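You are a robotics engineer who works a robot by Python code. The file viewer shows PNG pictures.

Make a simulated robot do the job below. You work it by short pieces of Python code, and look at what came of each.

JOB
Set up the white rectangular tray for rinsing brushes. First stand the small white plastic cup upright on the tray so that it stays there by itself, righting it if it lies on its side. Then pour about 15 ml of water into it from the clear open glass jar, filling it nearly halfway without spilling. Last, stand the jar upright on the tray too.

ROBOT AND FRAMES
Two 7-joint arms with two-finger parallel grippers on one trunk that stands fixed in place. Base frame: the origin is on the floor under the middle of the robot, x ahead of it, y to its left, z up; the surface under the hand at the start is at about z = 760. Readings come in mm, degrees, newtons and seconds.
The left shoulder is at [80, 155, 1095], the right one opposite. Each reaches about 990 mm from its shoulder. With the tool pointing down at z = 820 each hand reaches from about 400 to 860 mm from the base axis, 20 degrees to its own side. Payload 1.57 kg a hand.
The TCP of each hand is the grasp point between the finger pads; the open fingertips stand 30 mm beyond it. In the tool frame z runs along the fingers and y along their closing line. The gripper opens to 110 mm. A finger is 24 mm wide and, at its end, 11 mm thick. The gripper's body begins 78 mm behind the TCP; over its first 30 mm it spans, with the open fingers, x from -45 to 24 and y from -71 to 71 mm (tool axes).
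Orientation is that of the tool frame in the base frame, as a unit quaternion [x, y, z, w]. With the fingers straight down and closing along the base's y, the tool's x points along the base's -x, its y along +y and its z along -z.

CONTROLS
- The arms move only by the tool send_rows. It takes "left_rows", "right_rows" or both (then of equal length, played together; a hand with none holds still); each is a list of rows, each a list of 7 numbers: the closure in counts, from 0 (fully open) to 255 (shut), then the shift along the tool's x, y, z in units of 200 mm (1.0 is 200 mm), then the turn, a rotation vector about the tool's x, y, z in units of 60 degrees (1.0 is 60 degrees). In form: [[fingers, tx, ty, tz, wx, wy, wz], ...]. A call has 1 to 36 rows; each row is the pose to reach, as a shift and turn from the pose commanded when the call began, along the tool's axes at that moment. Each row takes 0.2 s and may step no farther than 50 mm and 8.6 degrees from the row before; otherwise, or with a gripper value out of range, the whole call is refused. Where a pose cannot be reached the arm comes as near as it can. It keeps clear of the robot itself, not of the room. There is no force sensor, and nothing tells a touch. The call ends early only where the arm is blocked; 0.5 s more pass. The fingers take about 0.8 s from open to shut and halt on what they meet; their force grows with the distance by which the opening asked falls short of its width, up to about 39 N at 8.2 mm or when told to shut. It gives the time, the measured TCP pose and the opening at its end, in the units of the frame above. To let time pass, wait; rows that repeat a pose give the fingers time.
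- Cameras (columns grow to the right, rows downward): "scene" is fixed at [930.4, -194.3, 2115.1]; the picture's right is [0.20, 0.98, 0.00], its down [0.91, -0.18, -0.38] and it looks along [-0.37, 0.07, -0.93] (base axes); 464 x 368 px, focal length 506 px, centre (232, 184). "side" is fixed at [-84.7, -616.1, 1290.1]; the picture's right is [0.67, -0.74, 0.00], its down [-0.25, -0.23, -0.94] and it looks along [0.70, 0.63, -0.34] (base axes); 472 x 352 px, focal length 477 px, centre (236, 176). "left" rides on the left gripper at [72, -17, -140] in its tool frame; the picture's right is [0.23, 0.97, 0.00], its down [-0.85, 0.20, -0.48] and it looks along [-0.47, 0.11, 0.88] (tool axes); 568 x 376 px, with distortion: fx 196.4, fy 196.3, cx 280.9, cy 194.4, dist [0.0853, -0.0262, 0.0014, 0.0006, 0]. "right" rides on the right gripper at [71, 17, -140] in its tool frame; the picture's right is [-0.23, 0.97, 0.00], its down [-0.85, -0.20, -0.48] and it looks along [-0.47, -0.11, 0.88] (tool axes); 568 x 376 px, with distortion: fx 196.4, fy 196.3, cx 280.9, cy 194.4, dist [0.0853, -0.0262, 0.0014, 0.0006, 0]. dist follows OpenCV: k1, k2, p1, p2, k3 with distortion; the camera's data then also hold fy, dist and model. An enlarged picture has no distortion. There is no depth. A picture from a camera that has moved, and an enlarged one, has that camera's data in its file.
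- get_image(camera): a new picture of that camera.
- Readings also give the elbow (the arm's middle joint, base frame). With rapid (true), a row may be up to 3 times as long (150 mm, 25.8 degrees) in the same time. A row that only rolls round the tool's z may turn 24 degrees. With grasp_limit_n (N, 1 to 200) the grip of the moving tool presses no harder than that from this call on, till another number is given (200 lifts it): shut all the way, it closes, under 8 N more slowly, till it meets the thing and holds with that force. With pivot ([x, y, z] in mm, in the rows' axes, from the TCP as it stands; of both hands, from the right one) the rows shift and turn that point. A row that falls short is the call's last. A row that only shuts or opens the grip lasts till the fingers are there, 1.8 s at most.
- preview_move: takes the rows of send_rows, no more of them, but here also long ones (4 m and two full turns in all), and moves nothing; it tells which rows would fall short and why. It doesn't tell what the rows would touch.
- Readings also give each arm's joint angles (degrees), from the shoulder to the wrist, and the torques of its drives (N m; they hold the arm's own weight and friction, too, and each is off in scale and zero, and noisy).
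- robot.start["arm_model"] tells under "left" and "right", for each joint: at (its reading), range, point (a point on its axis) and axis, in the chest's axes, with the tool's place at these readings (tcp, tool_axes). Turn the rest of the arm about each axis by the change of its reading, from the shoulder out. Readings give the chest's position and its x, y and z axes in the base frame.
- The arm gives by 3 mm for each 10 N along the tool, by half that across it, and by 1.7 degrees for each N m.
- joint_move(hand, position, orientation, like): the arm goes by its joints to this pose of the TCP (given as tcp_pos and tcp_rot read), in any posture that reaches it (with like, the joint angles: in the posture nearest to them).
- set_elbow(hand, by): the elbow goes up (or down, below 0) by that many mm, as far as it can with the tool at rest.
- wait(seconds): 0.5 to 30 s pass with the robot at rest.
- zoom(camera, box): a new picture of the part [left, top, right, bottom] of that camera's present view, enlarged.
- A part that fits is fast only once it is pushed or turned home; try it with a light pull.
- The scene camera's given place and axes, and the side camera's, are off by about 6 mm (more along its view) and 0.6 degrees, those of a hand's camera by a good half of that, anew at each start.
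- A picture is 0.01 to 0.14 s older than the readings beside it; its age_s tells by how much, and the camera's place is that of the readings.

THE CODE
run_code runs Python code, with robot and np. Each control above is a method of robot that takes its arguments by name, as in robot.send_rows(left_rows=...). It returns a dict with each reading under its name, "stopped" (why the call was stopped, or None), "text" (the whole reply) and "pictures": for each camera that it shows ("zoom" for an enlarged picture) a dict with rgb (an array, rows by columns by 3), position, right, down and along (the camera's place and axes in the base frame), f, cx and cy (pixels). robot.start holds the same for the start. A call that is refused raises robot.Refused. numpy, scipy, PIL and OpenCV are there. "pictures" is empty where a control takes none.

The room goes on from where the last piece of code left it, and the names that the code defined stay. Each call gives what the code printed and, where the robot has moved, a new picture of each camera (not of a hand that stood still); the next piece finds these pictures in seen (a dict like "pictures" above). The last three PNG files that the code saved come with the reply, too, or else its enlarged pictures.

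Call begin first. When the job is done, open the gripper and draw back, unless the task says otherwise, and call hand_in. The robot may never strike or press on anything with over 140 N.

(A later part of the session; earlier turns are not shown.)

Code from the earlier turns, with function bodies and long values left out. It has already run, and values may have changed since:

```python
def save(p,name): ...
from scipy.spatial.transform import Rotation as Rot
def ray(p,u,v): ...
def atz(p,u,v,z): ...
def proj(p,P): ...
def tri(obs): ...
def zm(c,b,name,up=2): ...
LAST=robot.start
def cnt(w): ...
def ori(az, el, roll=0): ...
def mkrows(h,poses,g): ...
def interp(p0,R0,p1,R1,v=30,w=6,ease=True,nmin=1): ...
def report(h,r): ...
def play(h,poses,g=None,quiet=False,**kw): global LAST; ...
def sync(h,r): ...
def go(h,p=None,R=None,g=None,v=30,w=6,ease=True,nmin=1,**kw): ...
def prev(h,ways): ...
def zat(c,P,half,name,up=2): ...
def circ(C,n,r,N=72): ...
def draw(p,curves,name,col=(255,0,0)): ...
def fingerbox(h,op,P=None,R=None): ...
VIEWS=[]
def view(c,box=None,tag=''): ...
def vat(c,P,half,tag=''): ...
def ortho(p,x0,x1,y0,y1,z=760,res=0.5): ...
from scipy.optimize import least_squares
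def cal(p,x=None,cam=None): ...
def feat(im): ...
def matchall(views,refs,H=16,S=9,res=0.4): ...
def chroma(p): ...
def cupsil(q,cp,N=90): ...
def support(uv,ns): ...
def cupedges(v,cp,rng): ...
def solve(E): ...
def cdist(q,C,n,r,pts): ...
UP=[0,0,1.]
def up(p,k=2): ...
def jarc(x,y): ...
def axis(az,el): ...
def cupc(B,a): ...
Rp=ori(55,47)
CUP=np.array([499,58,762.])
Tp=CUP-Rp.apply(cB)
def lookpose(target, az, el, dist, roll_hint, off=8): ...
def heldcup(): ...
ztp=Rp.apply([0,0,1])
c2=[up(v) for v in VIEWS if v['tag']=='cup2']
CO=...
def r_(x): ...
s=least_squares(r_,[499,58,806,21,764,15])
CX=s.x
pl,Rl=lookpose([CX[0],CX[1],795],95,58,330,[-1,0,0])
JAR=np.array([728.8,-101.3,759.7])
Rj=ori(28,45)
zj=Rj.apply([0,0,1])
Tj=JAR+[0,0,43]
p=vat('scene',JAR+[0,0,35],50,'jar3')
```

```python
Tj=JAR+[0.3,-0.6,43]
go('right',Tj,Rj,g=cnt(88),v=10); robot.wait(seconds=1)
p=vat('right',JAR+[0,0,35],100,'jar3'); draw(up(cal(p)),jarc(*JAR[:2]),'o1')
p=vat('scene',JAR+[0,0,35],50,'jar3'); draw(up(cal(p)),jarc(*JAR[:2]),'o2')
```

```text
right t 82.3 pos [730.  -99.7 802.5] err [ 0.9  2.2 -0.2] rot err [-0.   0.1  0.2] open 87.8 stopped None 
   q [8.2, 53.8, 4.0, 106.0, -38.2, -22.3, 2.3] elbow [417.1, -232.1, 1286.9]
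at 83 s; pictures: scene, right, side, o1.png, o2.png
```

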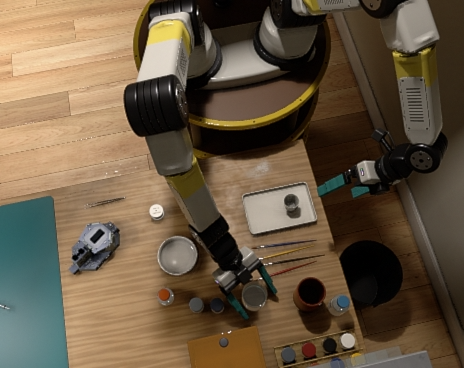

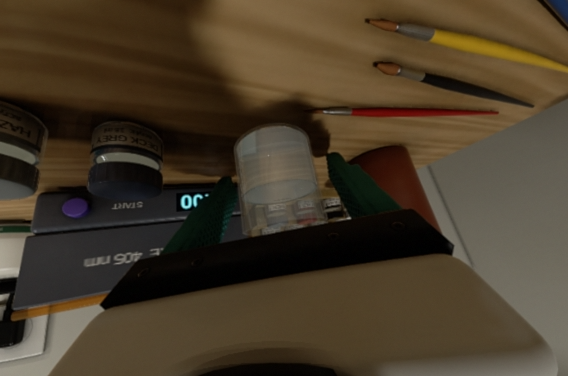

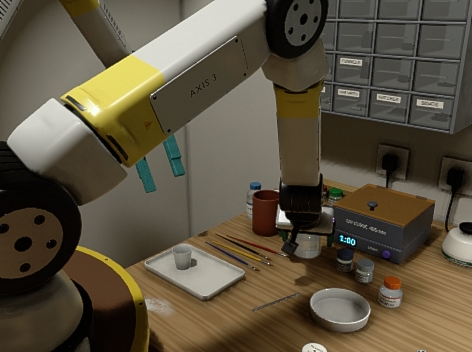

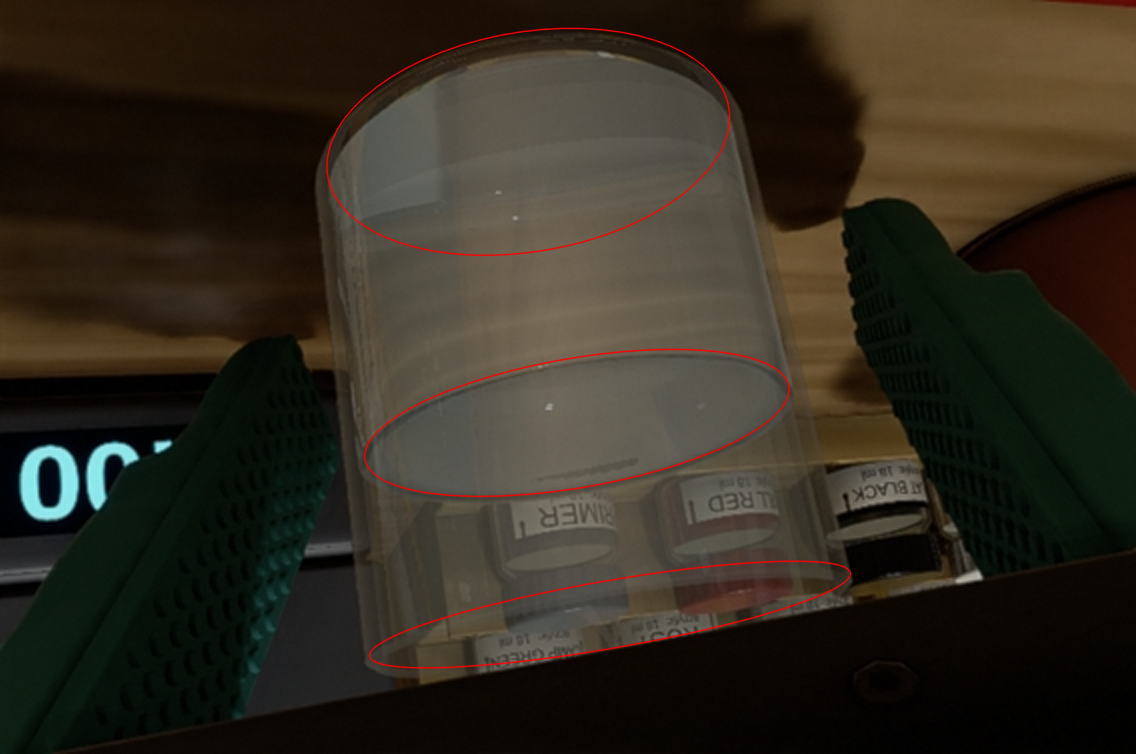

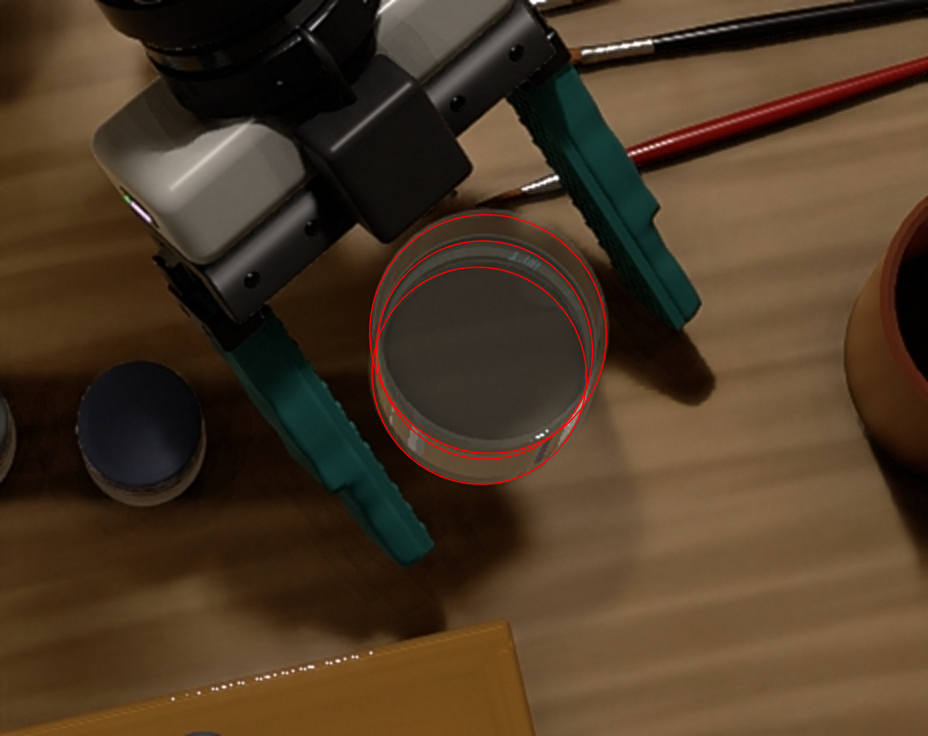

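```python
JB=[180,105,400,250]
ref0=view('right',JB,'x')
go('right',g=255,grasp_limit_n=6); robot.wait(seconds=0.5)
go('right',g=255,grasp_limit_n=22); r=robot.wait(seconds=1.0); report('right',r)
Pj=np.array(r['right_tcp_pos']); Rjm=Rot.from_quat(r['right_tcp_rot'])
ref1=view('right',JB,'x')
go('right',Tj+[0,0,70],Rj,v=8); r=robot.wait(seconds=1.5); report('right',r)
ref2=view('right',JB,'x')
save(np.clip(np.vstack([np.hstack([ref0['rgb'],ref1['rgb']]),np.hstack([ref2['rgb'],ref2['rgb']//2+ref1['rgb']//2])])*1.6,0,255).astype(np.uint8),'o1.png')
p=vat('scene',JAR+[0,0,105],50,'jar4'); draw(up(cal(p)),[c+[0,0,70] for c in jarc(*JAR[:2])],'o2')
```

```text
right t 86.9 pos [ 728.7 -100.6  803.6] err [-0.4  1.3  0.9] rot err [0.1 0.3 0.1] open 63.4 stopped None 
   q [8.6, 53.8, 4.3, 106.0, -38.6, -22.2, 2.5] elbow [417.7, -234.1, 1282.8]
right t 88.0 pos [ 728.7 -100.6  803.6] err [-0.4  1.3  0.9] rot err [-0.   0.2  0.1] open 63.8 stopped None 
   q [8.5, 53.8, 4.3, 106.0, -38.5, -22.2, 2.5] elbow [416.5, -234.4, 1285.9]
right t 89.0 pos [ 728.7 -100.5  803.6] err [-0.4  1.4  0.9] rot err [-0.   0.2  0.1] open 63.6 stopped None 
   q [8.5, 53.8, 4.3, 106.0, -38.4, -22.2, 2.5] elbow [416.5, -234.4, 1285.9]
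right t 92.1 pos [ 728.2 -101.1  872.9] err [-0.9  0.8  0.2] rot err [0.1 0.2 0.1] open 63.6 stopped None 
   q [11.5, 45.3, 10.0, 108.3, -41.9, -14.8, 6.0] elbow [379.4, -249.5, 1331.7]
right t 93.6 pos [ 728.2 -101.2  872.8] err [-0.9  0.7  0.1] rot err [-0.   0.3  0.1] open 63.6 stopped None 
   q [11.5, 45.3, 10.0, 108.3, -41.9, -14.8, 6.0] elbow [379.3, -247.6, 1330.2]
at 94 s; pictures: scene, right, side, o1.png, o2.png
```

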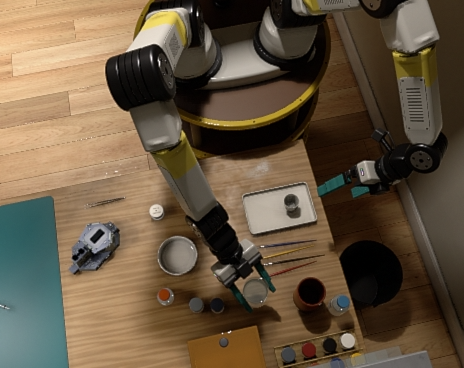

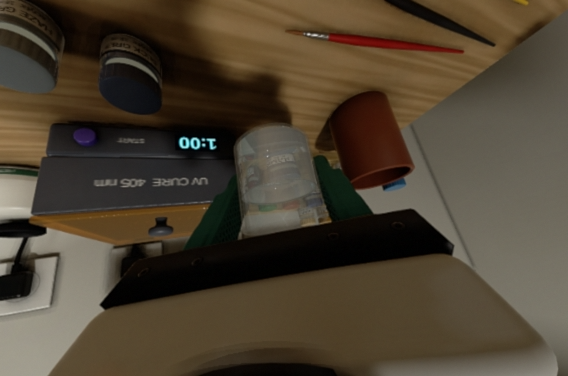

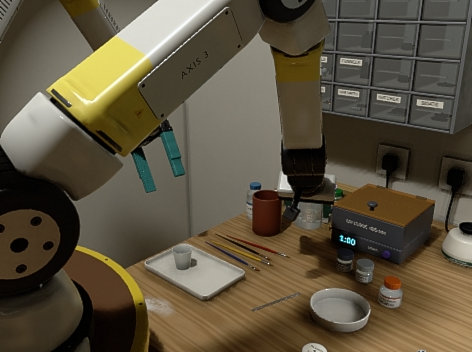

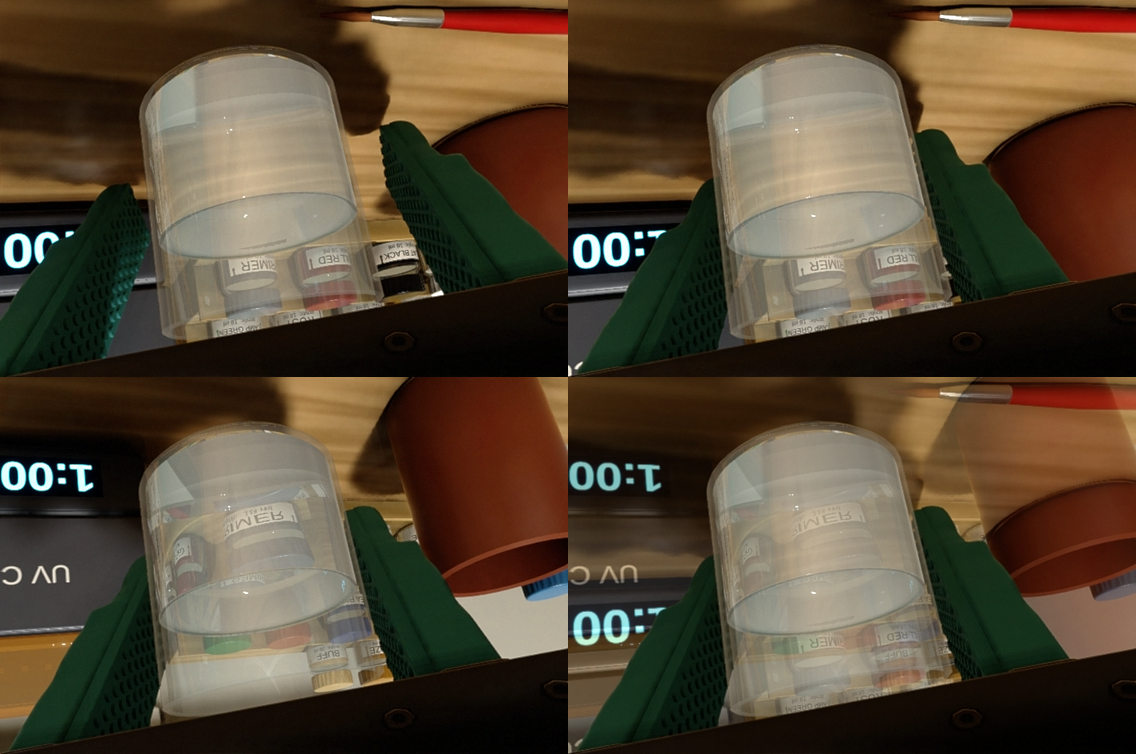

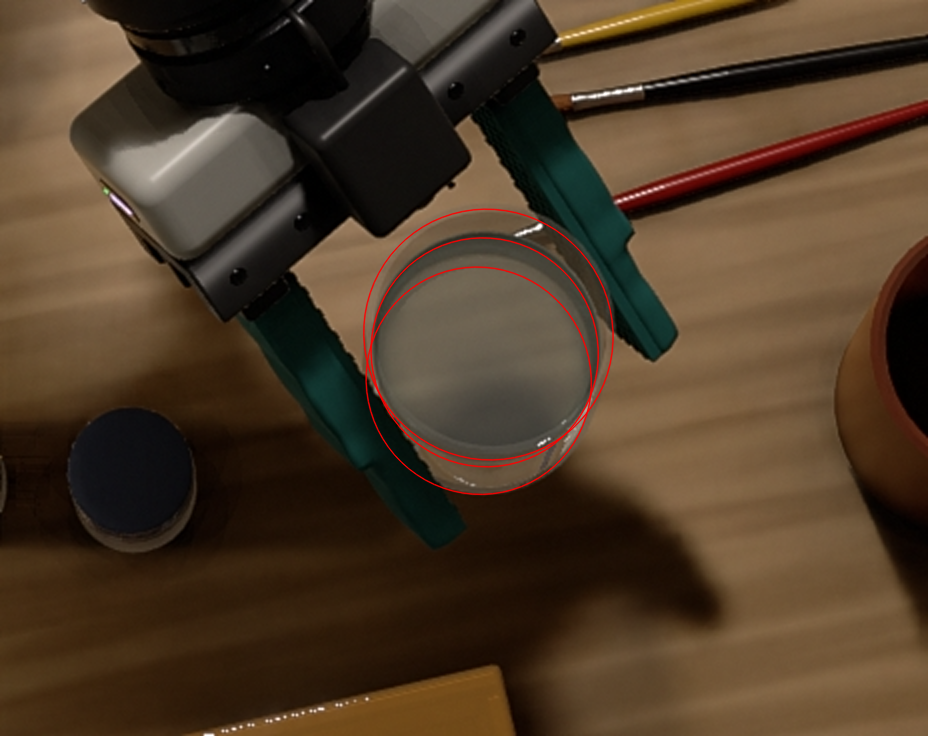

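```python
hj=axis(28,0); JH=70.4; JRo=32.2; JRi=29.8
jB=Rj.inv().apply([0,0,-43.6]); jA=Rj.inv().apply([0,0,1]); jF=Rj.inv().apply(hj)
lipT=jB+JH*jA+JRo*jF
def lippose(az,tilt,lip):
    R=ori(az,45+tilt); return np.array(lip)-R.apply(lipT),R
pl,Rl=lookpose([CX[0],CX[1],800],85,54,340,[-1,0,0]); print(pl)
go('left',pl,Rl,g=cnt(50))
AZ=120; hp=axis(AZ,0); CC=np.array([500.0,55.6,806.4])
go('right',[620,-60,885],ori(70,45),v=12,w=3.5)
P,R=lippose(AZ,0,CC-hp*35+[0,0,75]); print(P)
go('right',P,R,v=12,w=3.5); robot.wait(seconds=1.5)
def heldjar(r=None):
    r=r or LAST; P=np.array(r['right_tcp_pos']);R=Rot.from_quat(r['right_tcp_rot']); return P+R.apply(jB),R.apply(jA),P+R.apply(lipT)
def jarm(r=None):
    B,A,L=heldjar(r); return [circ(B+A*JH,A,JRo),circ(B,A,JRo-1)]
p=vat('left',CC+[10,-25,20],90,'x'); draw(up(cal(p)),jarm()+[circ(CC,UP,20.8)],'o1')
p=vat('side',CC+[10,-25,20],60,'x'); draw(up(cal(p)),jarm()+[circ(CC,UP,20.8)],'o2')
```

```text
[560.8 179.7 942.7]
left t 94.5 pos [561.4 180.7 942.3] err [ 0.6  1.  -0.4] rot err [-0.   0.1 -0.1] open 50.5 stopped None 
   q [6.1, 38.7, -15.0, 96.9, 32.2, 69.9, -40.1] elbow [350.4, 238.8, 1368.9]
right t 98.5 pos [620.3 -59.3 884. ] err [ 0.3  0.7 -1. ] rot err [ 0.1 -0.  -0. ] open 63.6 stopped None 
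   q [56.3, 73.0, 71.6, 111.3, -62.7, 32.8, -32.7] elbow [322.3, -463.4, 1148.5]
[533.6  -2.6 854.6]
right t 103.2 pos [533.9  -0.7 854.5] err [ 0.3  1.9 -0.1] rot err [ 0.  -0.  -0.2] open 63.6 stopped None 
   q [45.8, 87.5, 77.7, 99.2, -51.4, 69.4, -76.2] elbow [382.3, -408.8, 1062.7]
at 105 s; pictures: scene, right, left, side, o1.png, o2.png
```

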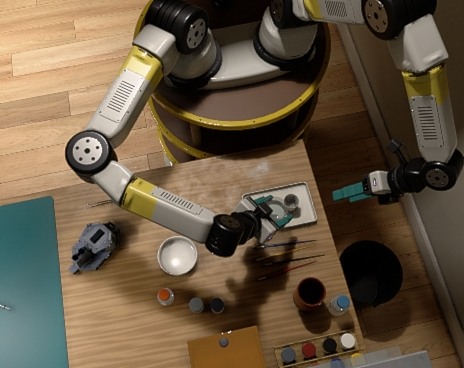

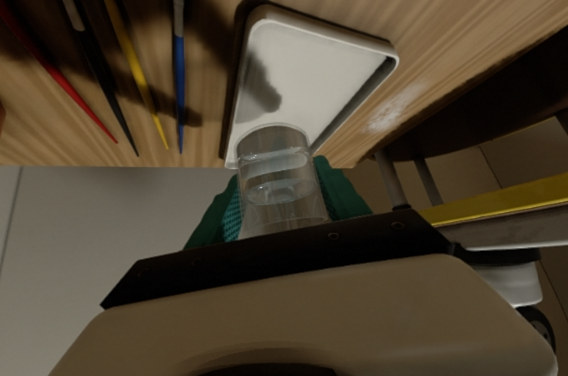

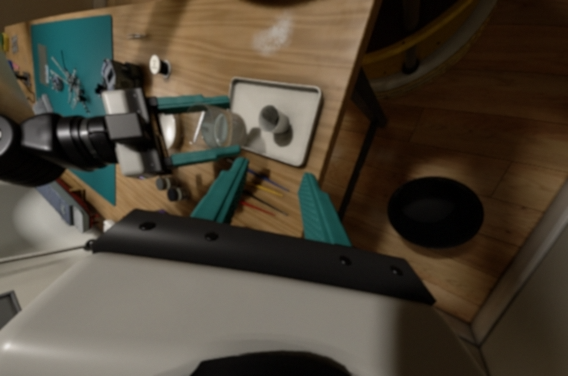

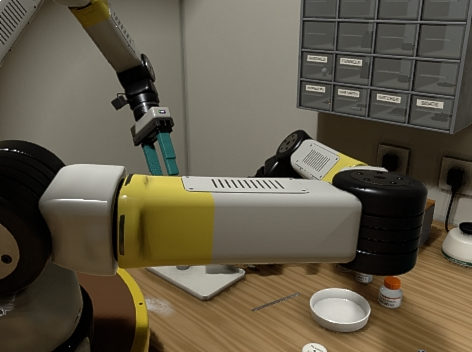

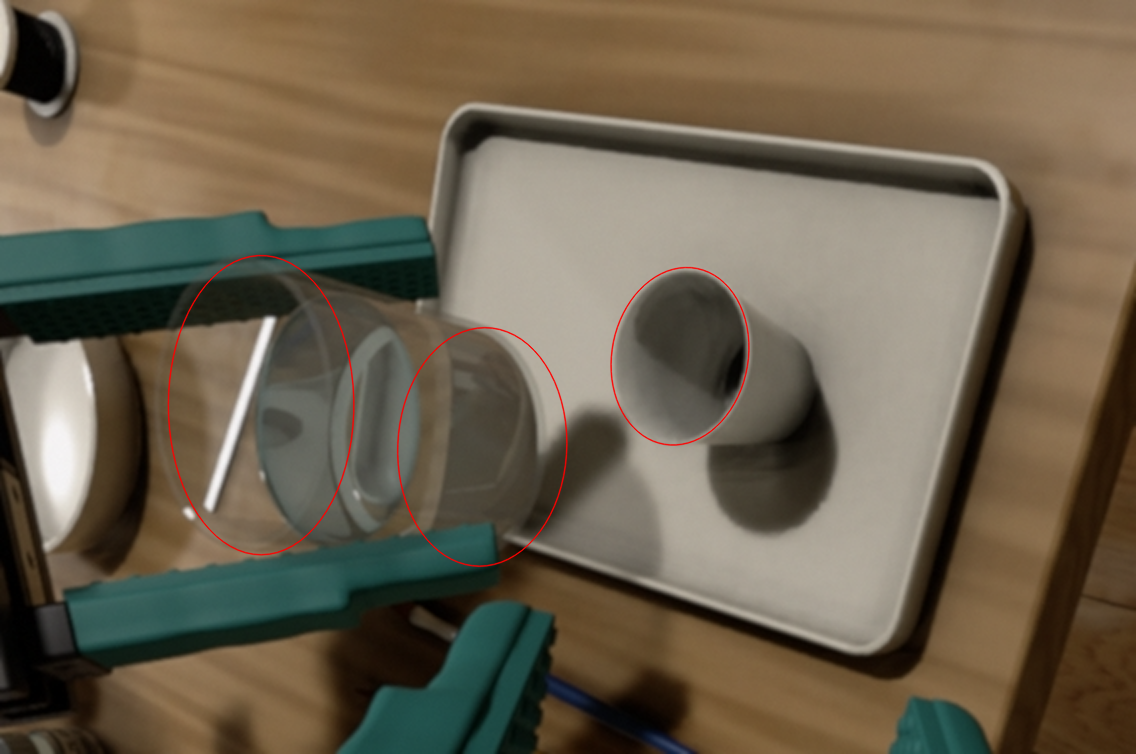

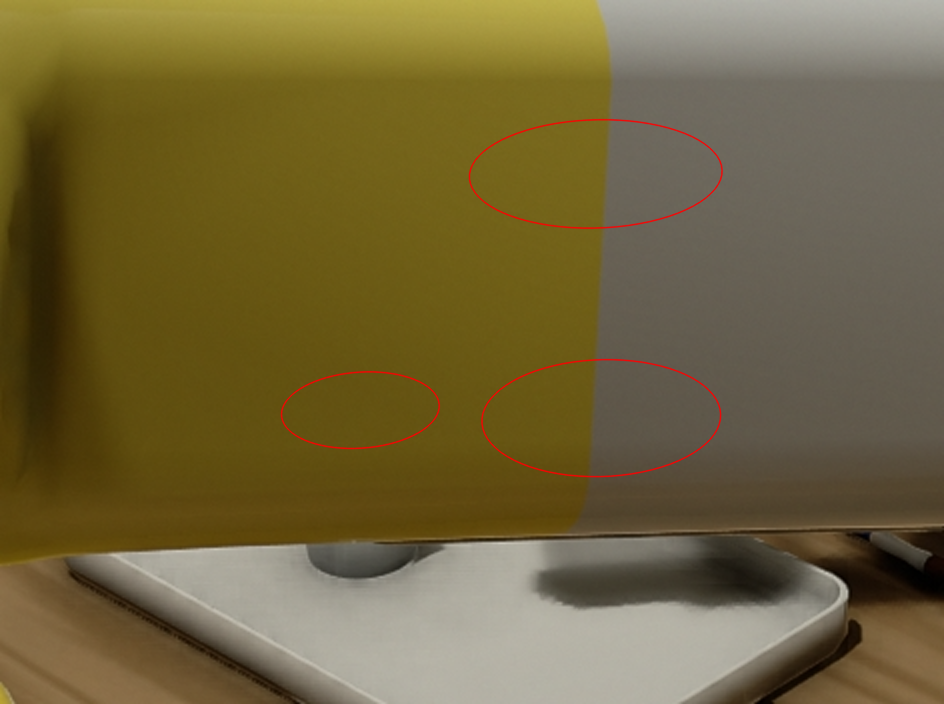

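```python
r=robot.set_elbow(hand='right',by=250); LAST=r; report('right',r); print(r['text'][:300])
LAST=robot.wait(seconds=1.5)
p=vat('left',CC+[20,-35,30],80,'x'); draw(up(cal(p)),jarm()+[circ(CC,UP,20.8)]+fingerbox('right',63.6),'o1')
p=vat('side',CC+[10,-25,20],60,'x'); draw(up(cal(p)),jarm()+[circ(CC,UP,20.8)]+fingerbox('right',63.6),'o2')
p=vat('scene',CC+[10,-25,20],40,'x'); draw(up(cal(p)),jarm()+[circ(CC,UP,20.8)],'o3')
```

```text
right t 107.2 pos [534.2  -0.3 854.7] err [0.6 2.3 0.1] rot err [0.1 0.1 0.4] open 63.6 stopped None 
   q [-0.2, 51.1, -1.1, 98.9, 35.3, 59.9, -145.4] elbow [410.4, -189.6, 1307.4]
t: 107.2
left_tcp_pos: [561.5, 180.8, 942.3]
left_tcp_rot: [0.03, 0.947, -0.307, -0.092]
left_opening: 50.5
left_joint angles: [6.1, 38.7, -15.0, 96.9, 32.2, 69.9, -40.1]
left_joint torques: [-2.24, -19.15, 0.11, -5.54, 0.38, 0.36, -0.01]
left_elbow: [351.4, 236.6, 1369.3]
right_tcp_pos: [534.2, -0.
at 109 s; pictures: scene, side, o1.png, o2.png, o3.png
```

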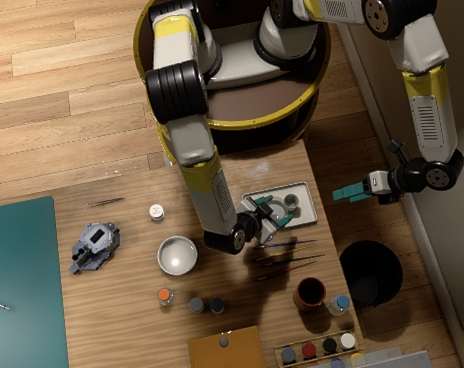

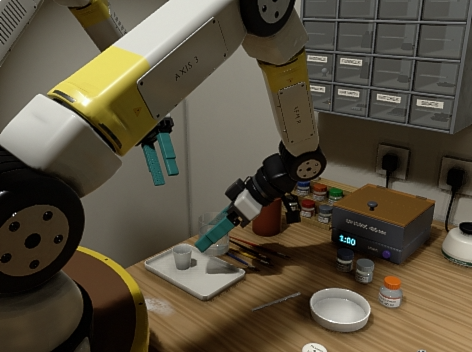

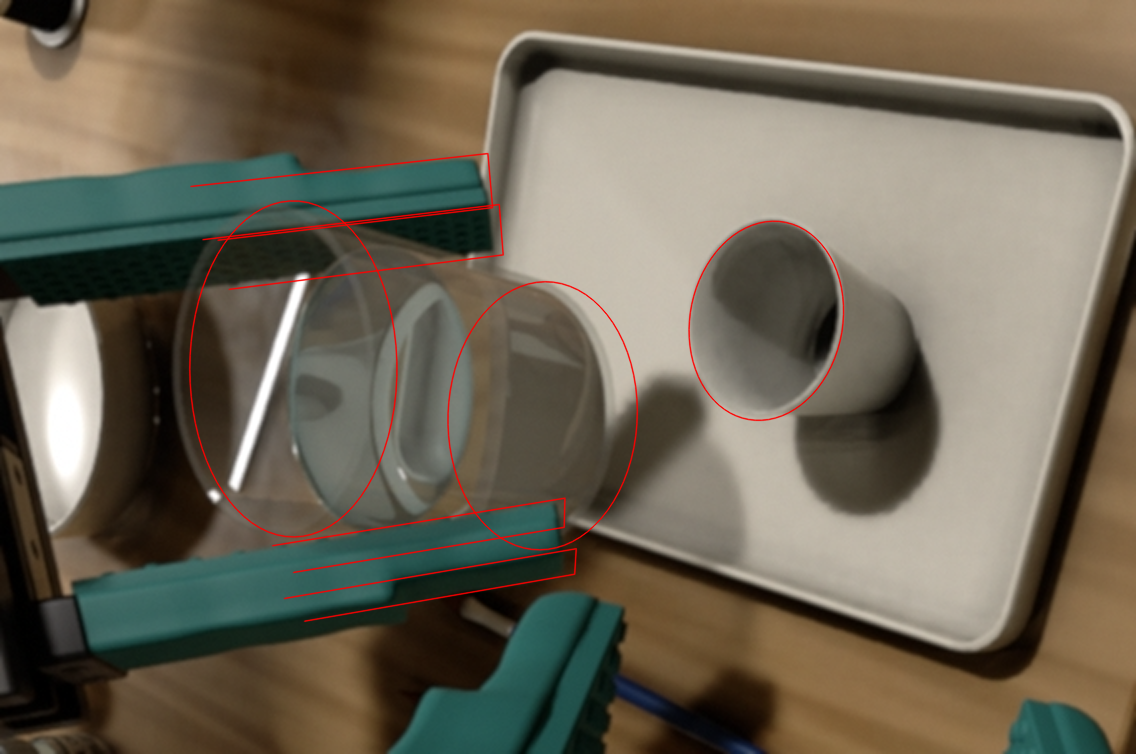

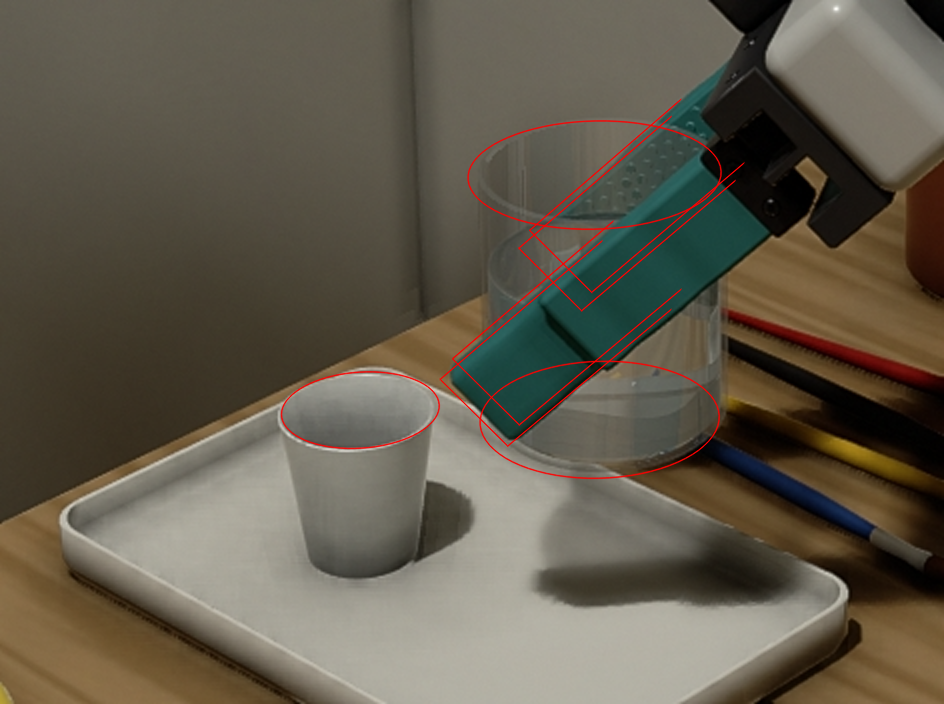

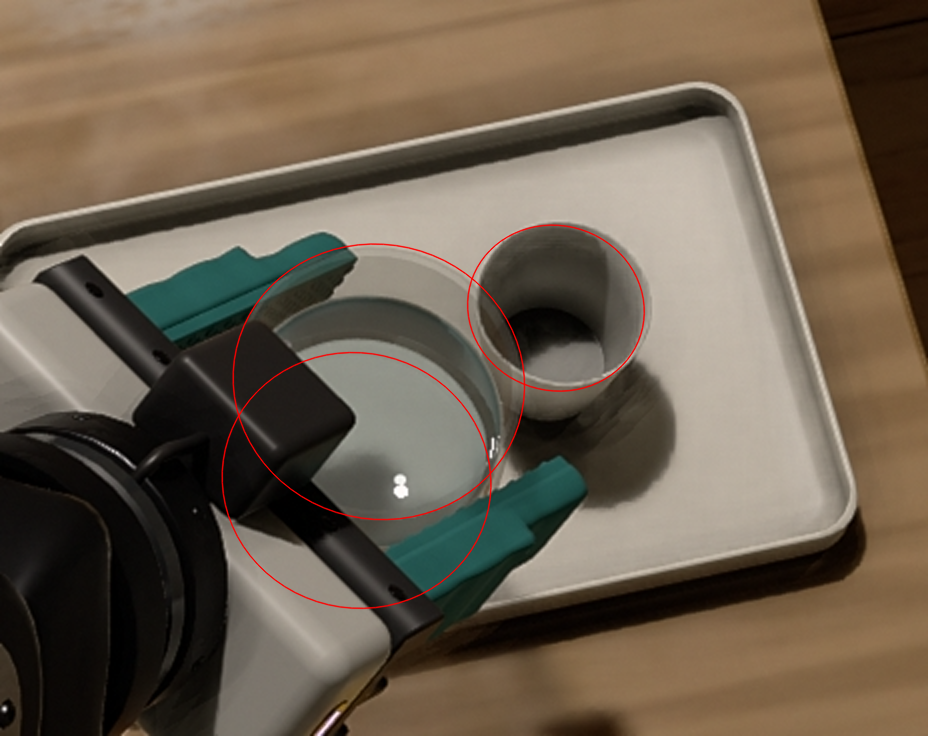

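```python
sp=np.array([-hp[1],hp[0],0])
PS=[0,-35,75,0]  # tilt, along, height, sideways
def pourgo(tilt,al,H,side=None,n=10,ease=True,quiet=False):
    global PS
    t1=np.array([tilt,al,H,PS[3] if side is None else side],float); t0=np.array(PS,float)
    s=np.arange(1,n+1)/n
    if ease:s=s*s*(3-2*s)
    poses=[]
    for k in s:
        t=t0+(t1-t0)*k; poses.append(lippose(AZ,t[0],CC+hp*t[1]+[0,0,t[2]]+sp*t[3]))
    PS=list(t1); return play('right',poses,quiet=quiet)
def tiltnow():
    B,A,L=heldjar(); print('tilt %.2f'%np.degrees(np.arccos(A[2])),'lip rel',np.array([(L-CC)@hp,(L-CC)@sp,L[2]-CC[2]]))
pourgo(33,-13,35,n=24); LAST=robot.wait(seconds=1.5); tiltnow()
pL=vat('left',CC+[5,-12,12],55,'x'); draw(up(cal(pL)),jarm()[:1]+[circ(CC,UP,20.8)],'o1')
pS=vat('side',CC+[10,-20,5],45,'x'); draw(up(cal(pS)),jarm()+[circ(CC,UP,20.8)],'o2')
pC=vat('scene',CC+[10,-15,10],39,'x'); draw(up(cal(pC)),jarm()[:1]+[circ(CC,UP,20.8)],'o3')
```

```text
right t 114.6 pos [527.5   8.8 836.6] err [0.2 0.5 0.1] rot err [ 0.  -0.1 -0. ] open 63.6 stopped None 
   q [-25.6, 44.3, -15.1, 111.1, 24.6, 33.3, -127.0] elbow [356.7, -77.1, 1366.5]
tilt 33.01 lip rel [-12.7  -0.3  34.9]
at 116 s; pictures: scene, right, side, o1.png, o2.png, o3.png
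```

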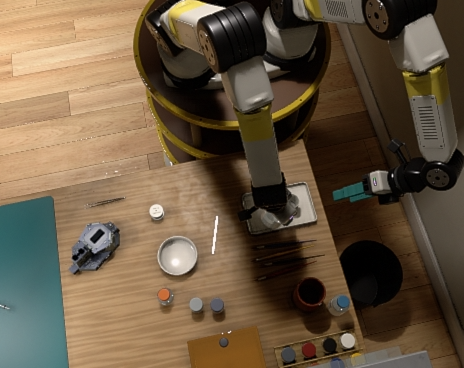

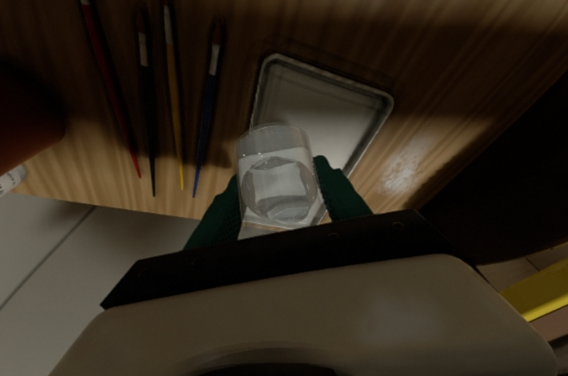

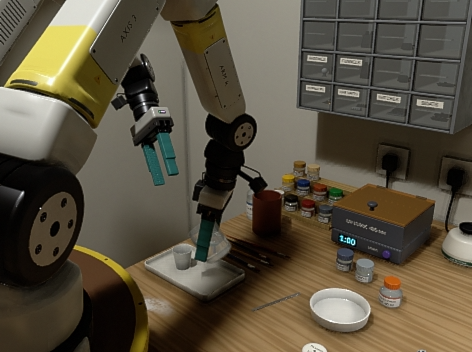

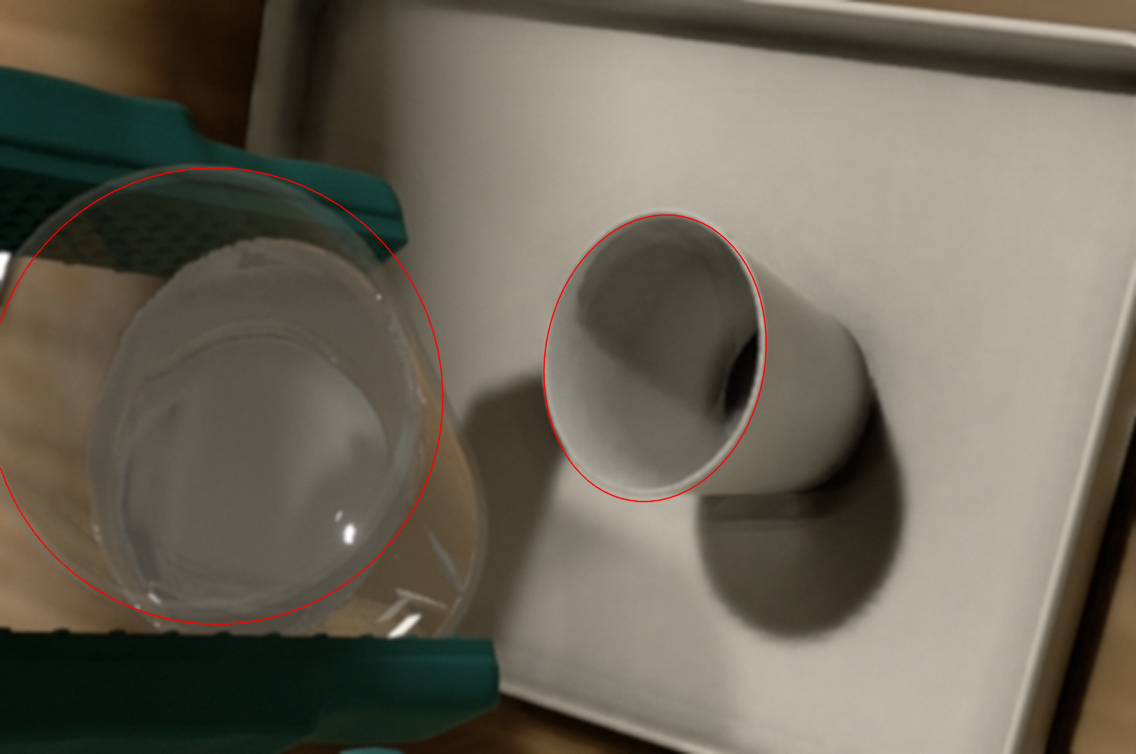

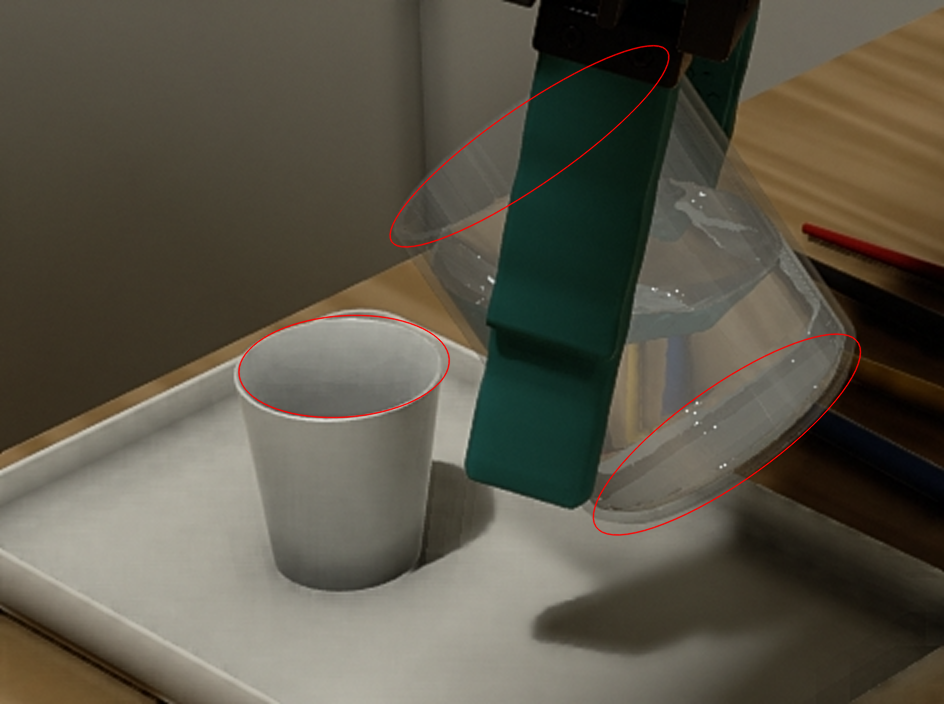

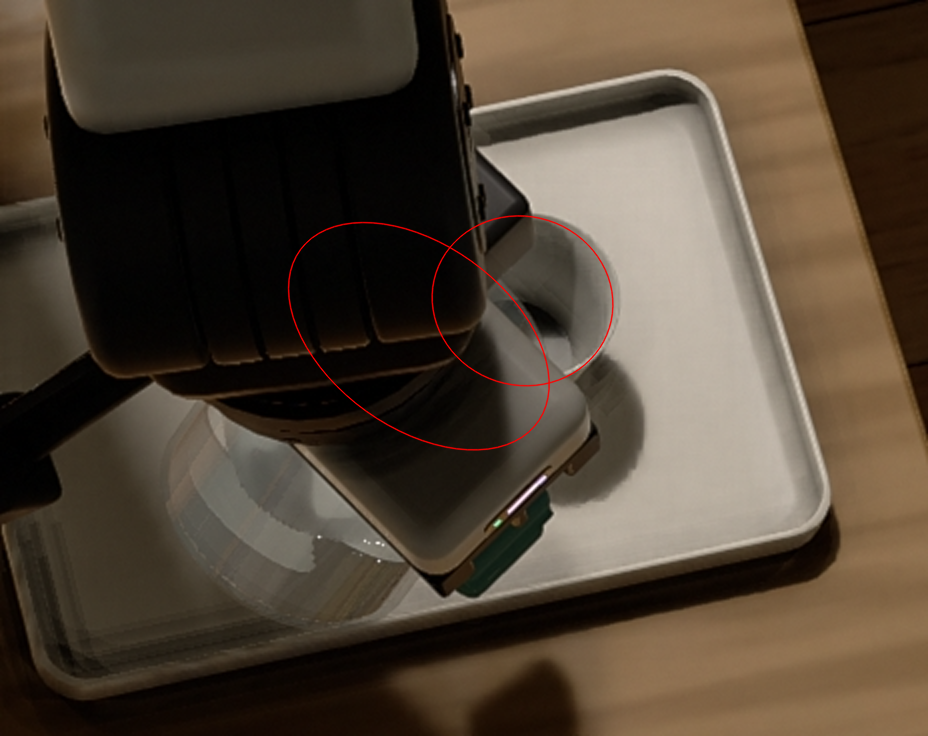

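```python
def boxat(c,P,half):
    p=robot.get_image(camera=c)['pictures'][c]; u,v=proj(p,P); H,W=p['rgb'].shape[:2]; hh=half*H/W
    return [round(u-half),round(v-hh),round(u+half),round(v+hh)]
BL=boxat('left',CC+[2,-6,4],47); BS=boxat('side',CC+[5,-10,0],39)
def look():
    global pL,pS
    pL=view('left',BL,'pour'); pS=view('side',BS,'pour'); save(up(pL),'o1.png'); save(up(pS),'o2.png')
pourgo(38,-7,25,n=12); LAST=robot.wait(seconds=1.5); tiltnow(); look(); emptyL=pL
```

```text
right t 118.9 pos [523.   14.9 829.6] err [-1.4  1.6 -0.5] rot err [ 0.3 -0.  -0. ] open 63.6 stopped None 
   q [-30.9, 45.0, -18.1, 112.5, 22.7, 29.8, -122.6] elbow [345.5, -54.8, 1367.1]
tilt 37.74 lip rel [-5.3  0.2 24.8]
at 121 s; pictures: scene, right, side, o1.png, o2.png
```

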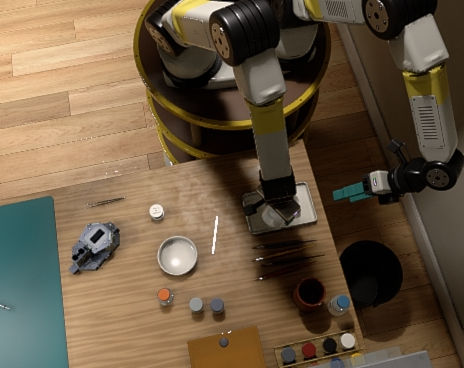

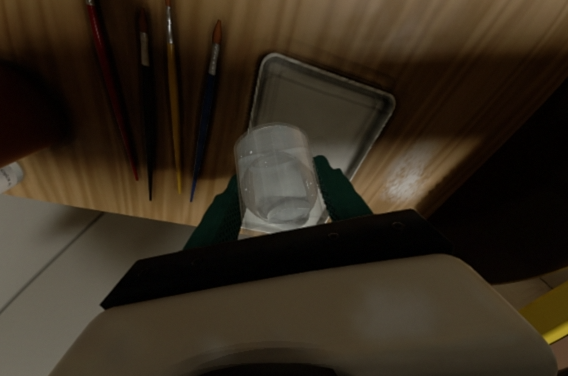

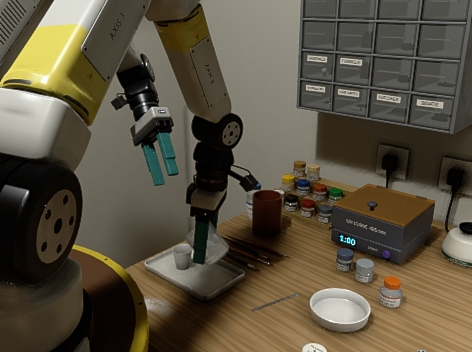

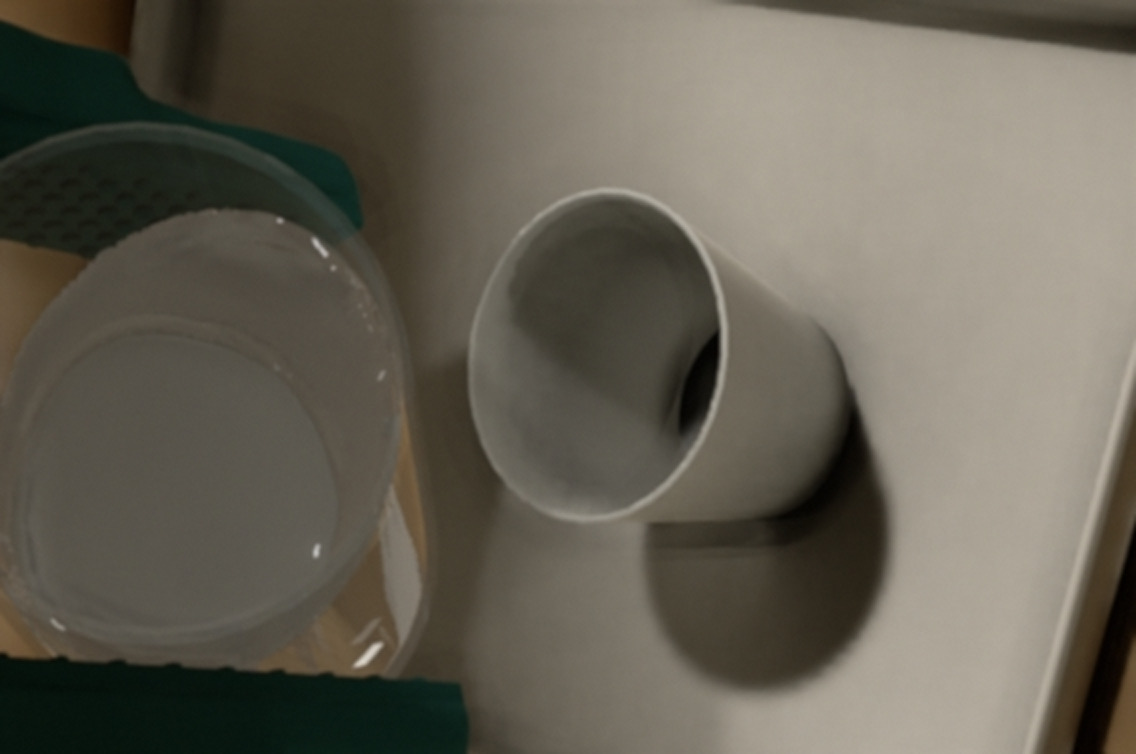

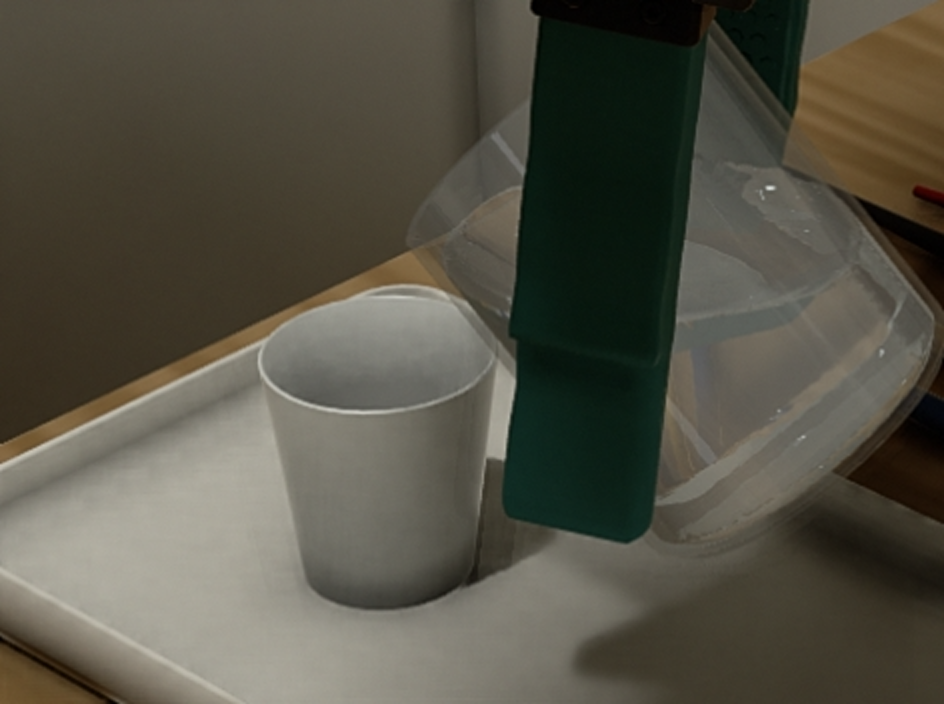

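```python
pourgo(41.5,-7,22.5,n=8); tiltnow()
a1=view('side',BS,'pour'); b1=view('left',BL,'pour')
LAST=robot.wait(seconds=1.0); tiltnow(); look()
save(np.hstack([a1['rgb'],b1['rgb'][:352]]),'o3.png')
```

```text
right t 122.6 pos [523.4  14.4 830.5] err [-1.   1.1  0.3] rot err [ 0.  -0.1 -0.1] open 63.6 stopped None 
   q [-35.2, 45.6, -21.2, 113.1, 20.8, 28.4, -119.0] elbow [337.0, -32.5, 1367.6]
tilt 41.50 lip rel [-5.5  0.3 22.8]
tilt 41.50 lip rel [-5.5  0.4 22.7]
at 124 s; pictures: scene, right, side, o1.png, o2.png, o3.png
```

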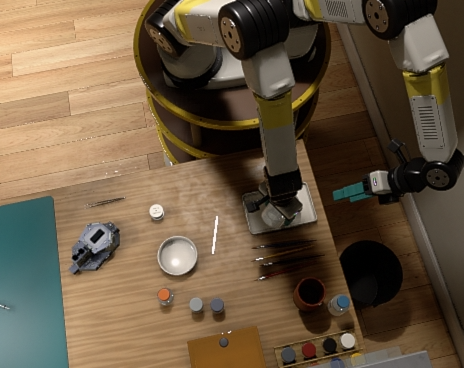

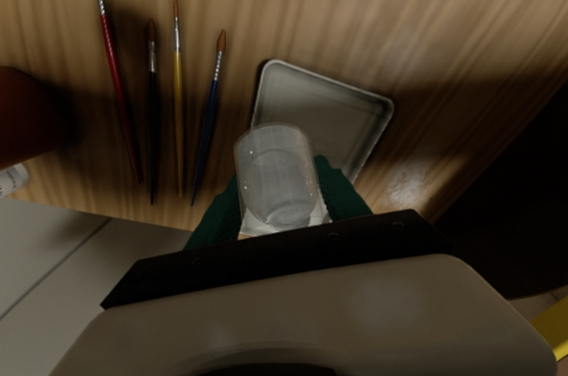

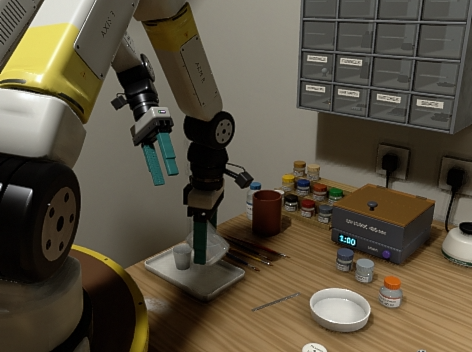

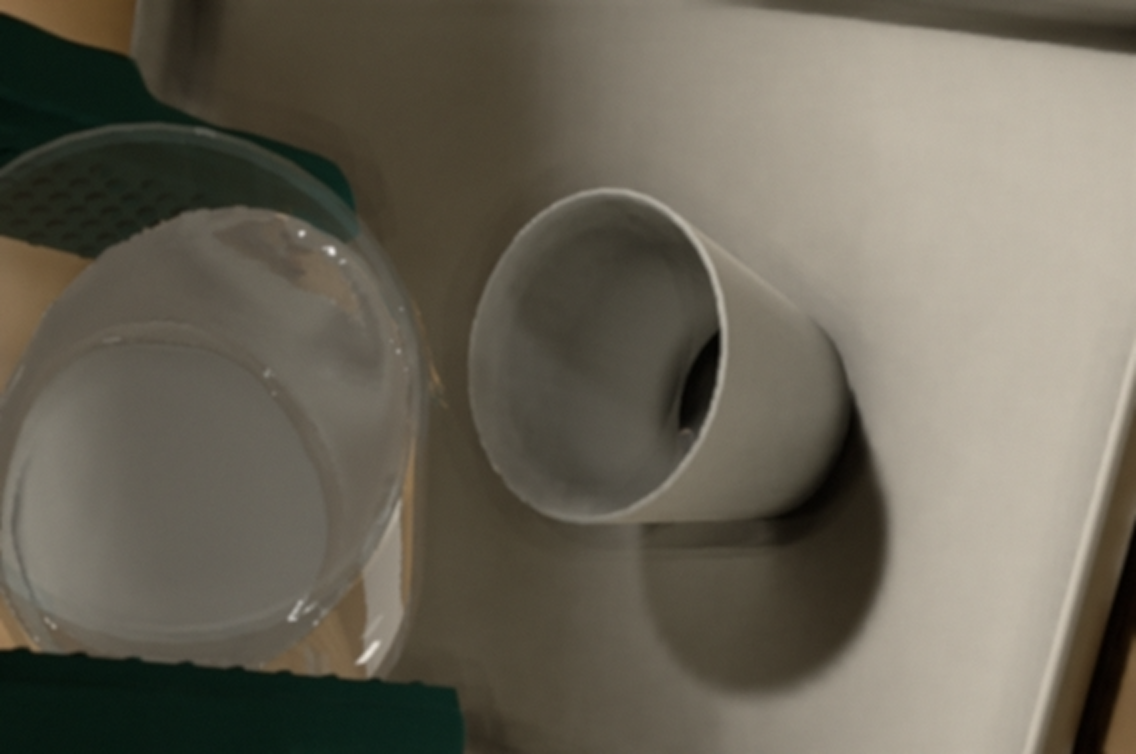

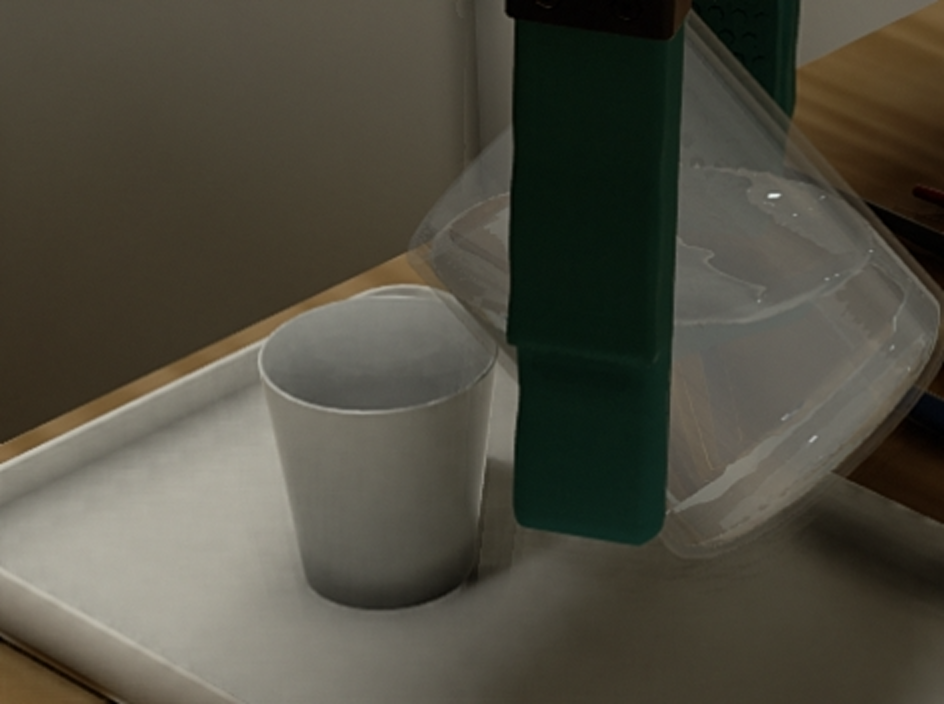

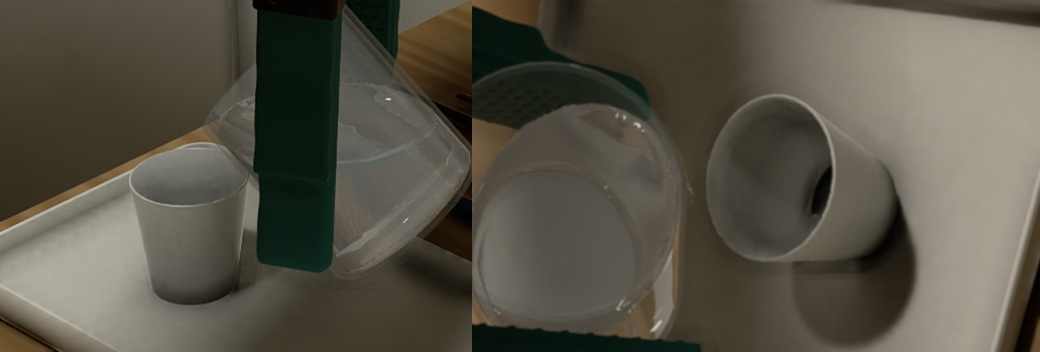

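```python
pourgo(44,-7,20.5,n=5); tiltnow()
a1=view('side',BS,'pour'); b1=view('left',BL,'pour')
LAST=robot.wait(seconds=0.5); tiltnow(); look()
save(np.hstack([a1['rgb'],b1['rgb'][:352]]),'o3.png')
```

```text
right t 125.2 pos [523.4  13.3 829.9] err [-1.  -0.1 -0.1] rot err [-0.1  0.1 -0.2] open 63.6 stopped None 
   q [-38.2, 46.1, -23.4, 113.1, 19.5, 28.1, -116.5] elbow [331.2, -16.2, 1365.8]
tilt 44.03 lip rel [-6.6  0.8 20.4]
tilt 44.03 lip rel [-6.9  0.8 20.3]
at 126 s; pictures: scene, side, o1.png, o2.png, o3.png
```

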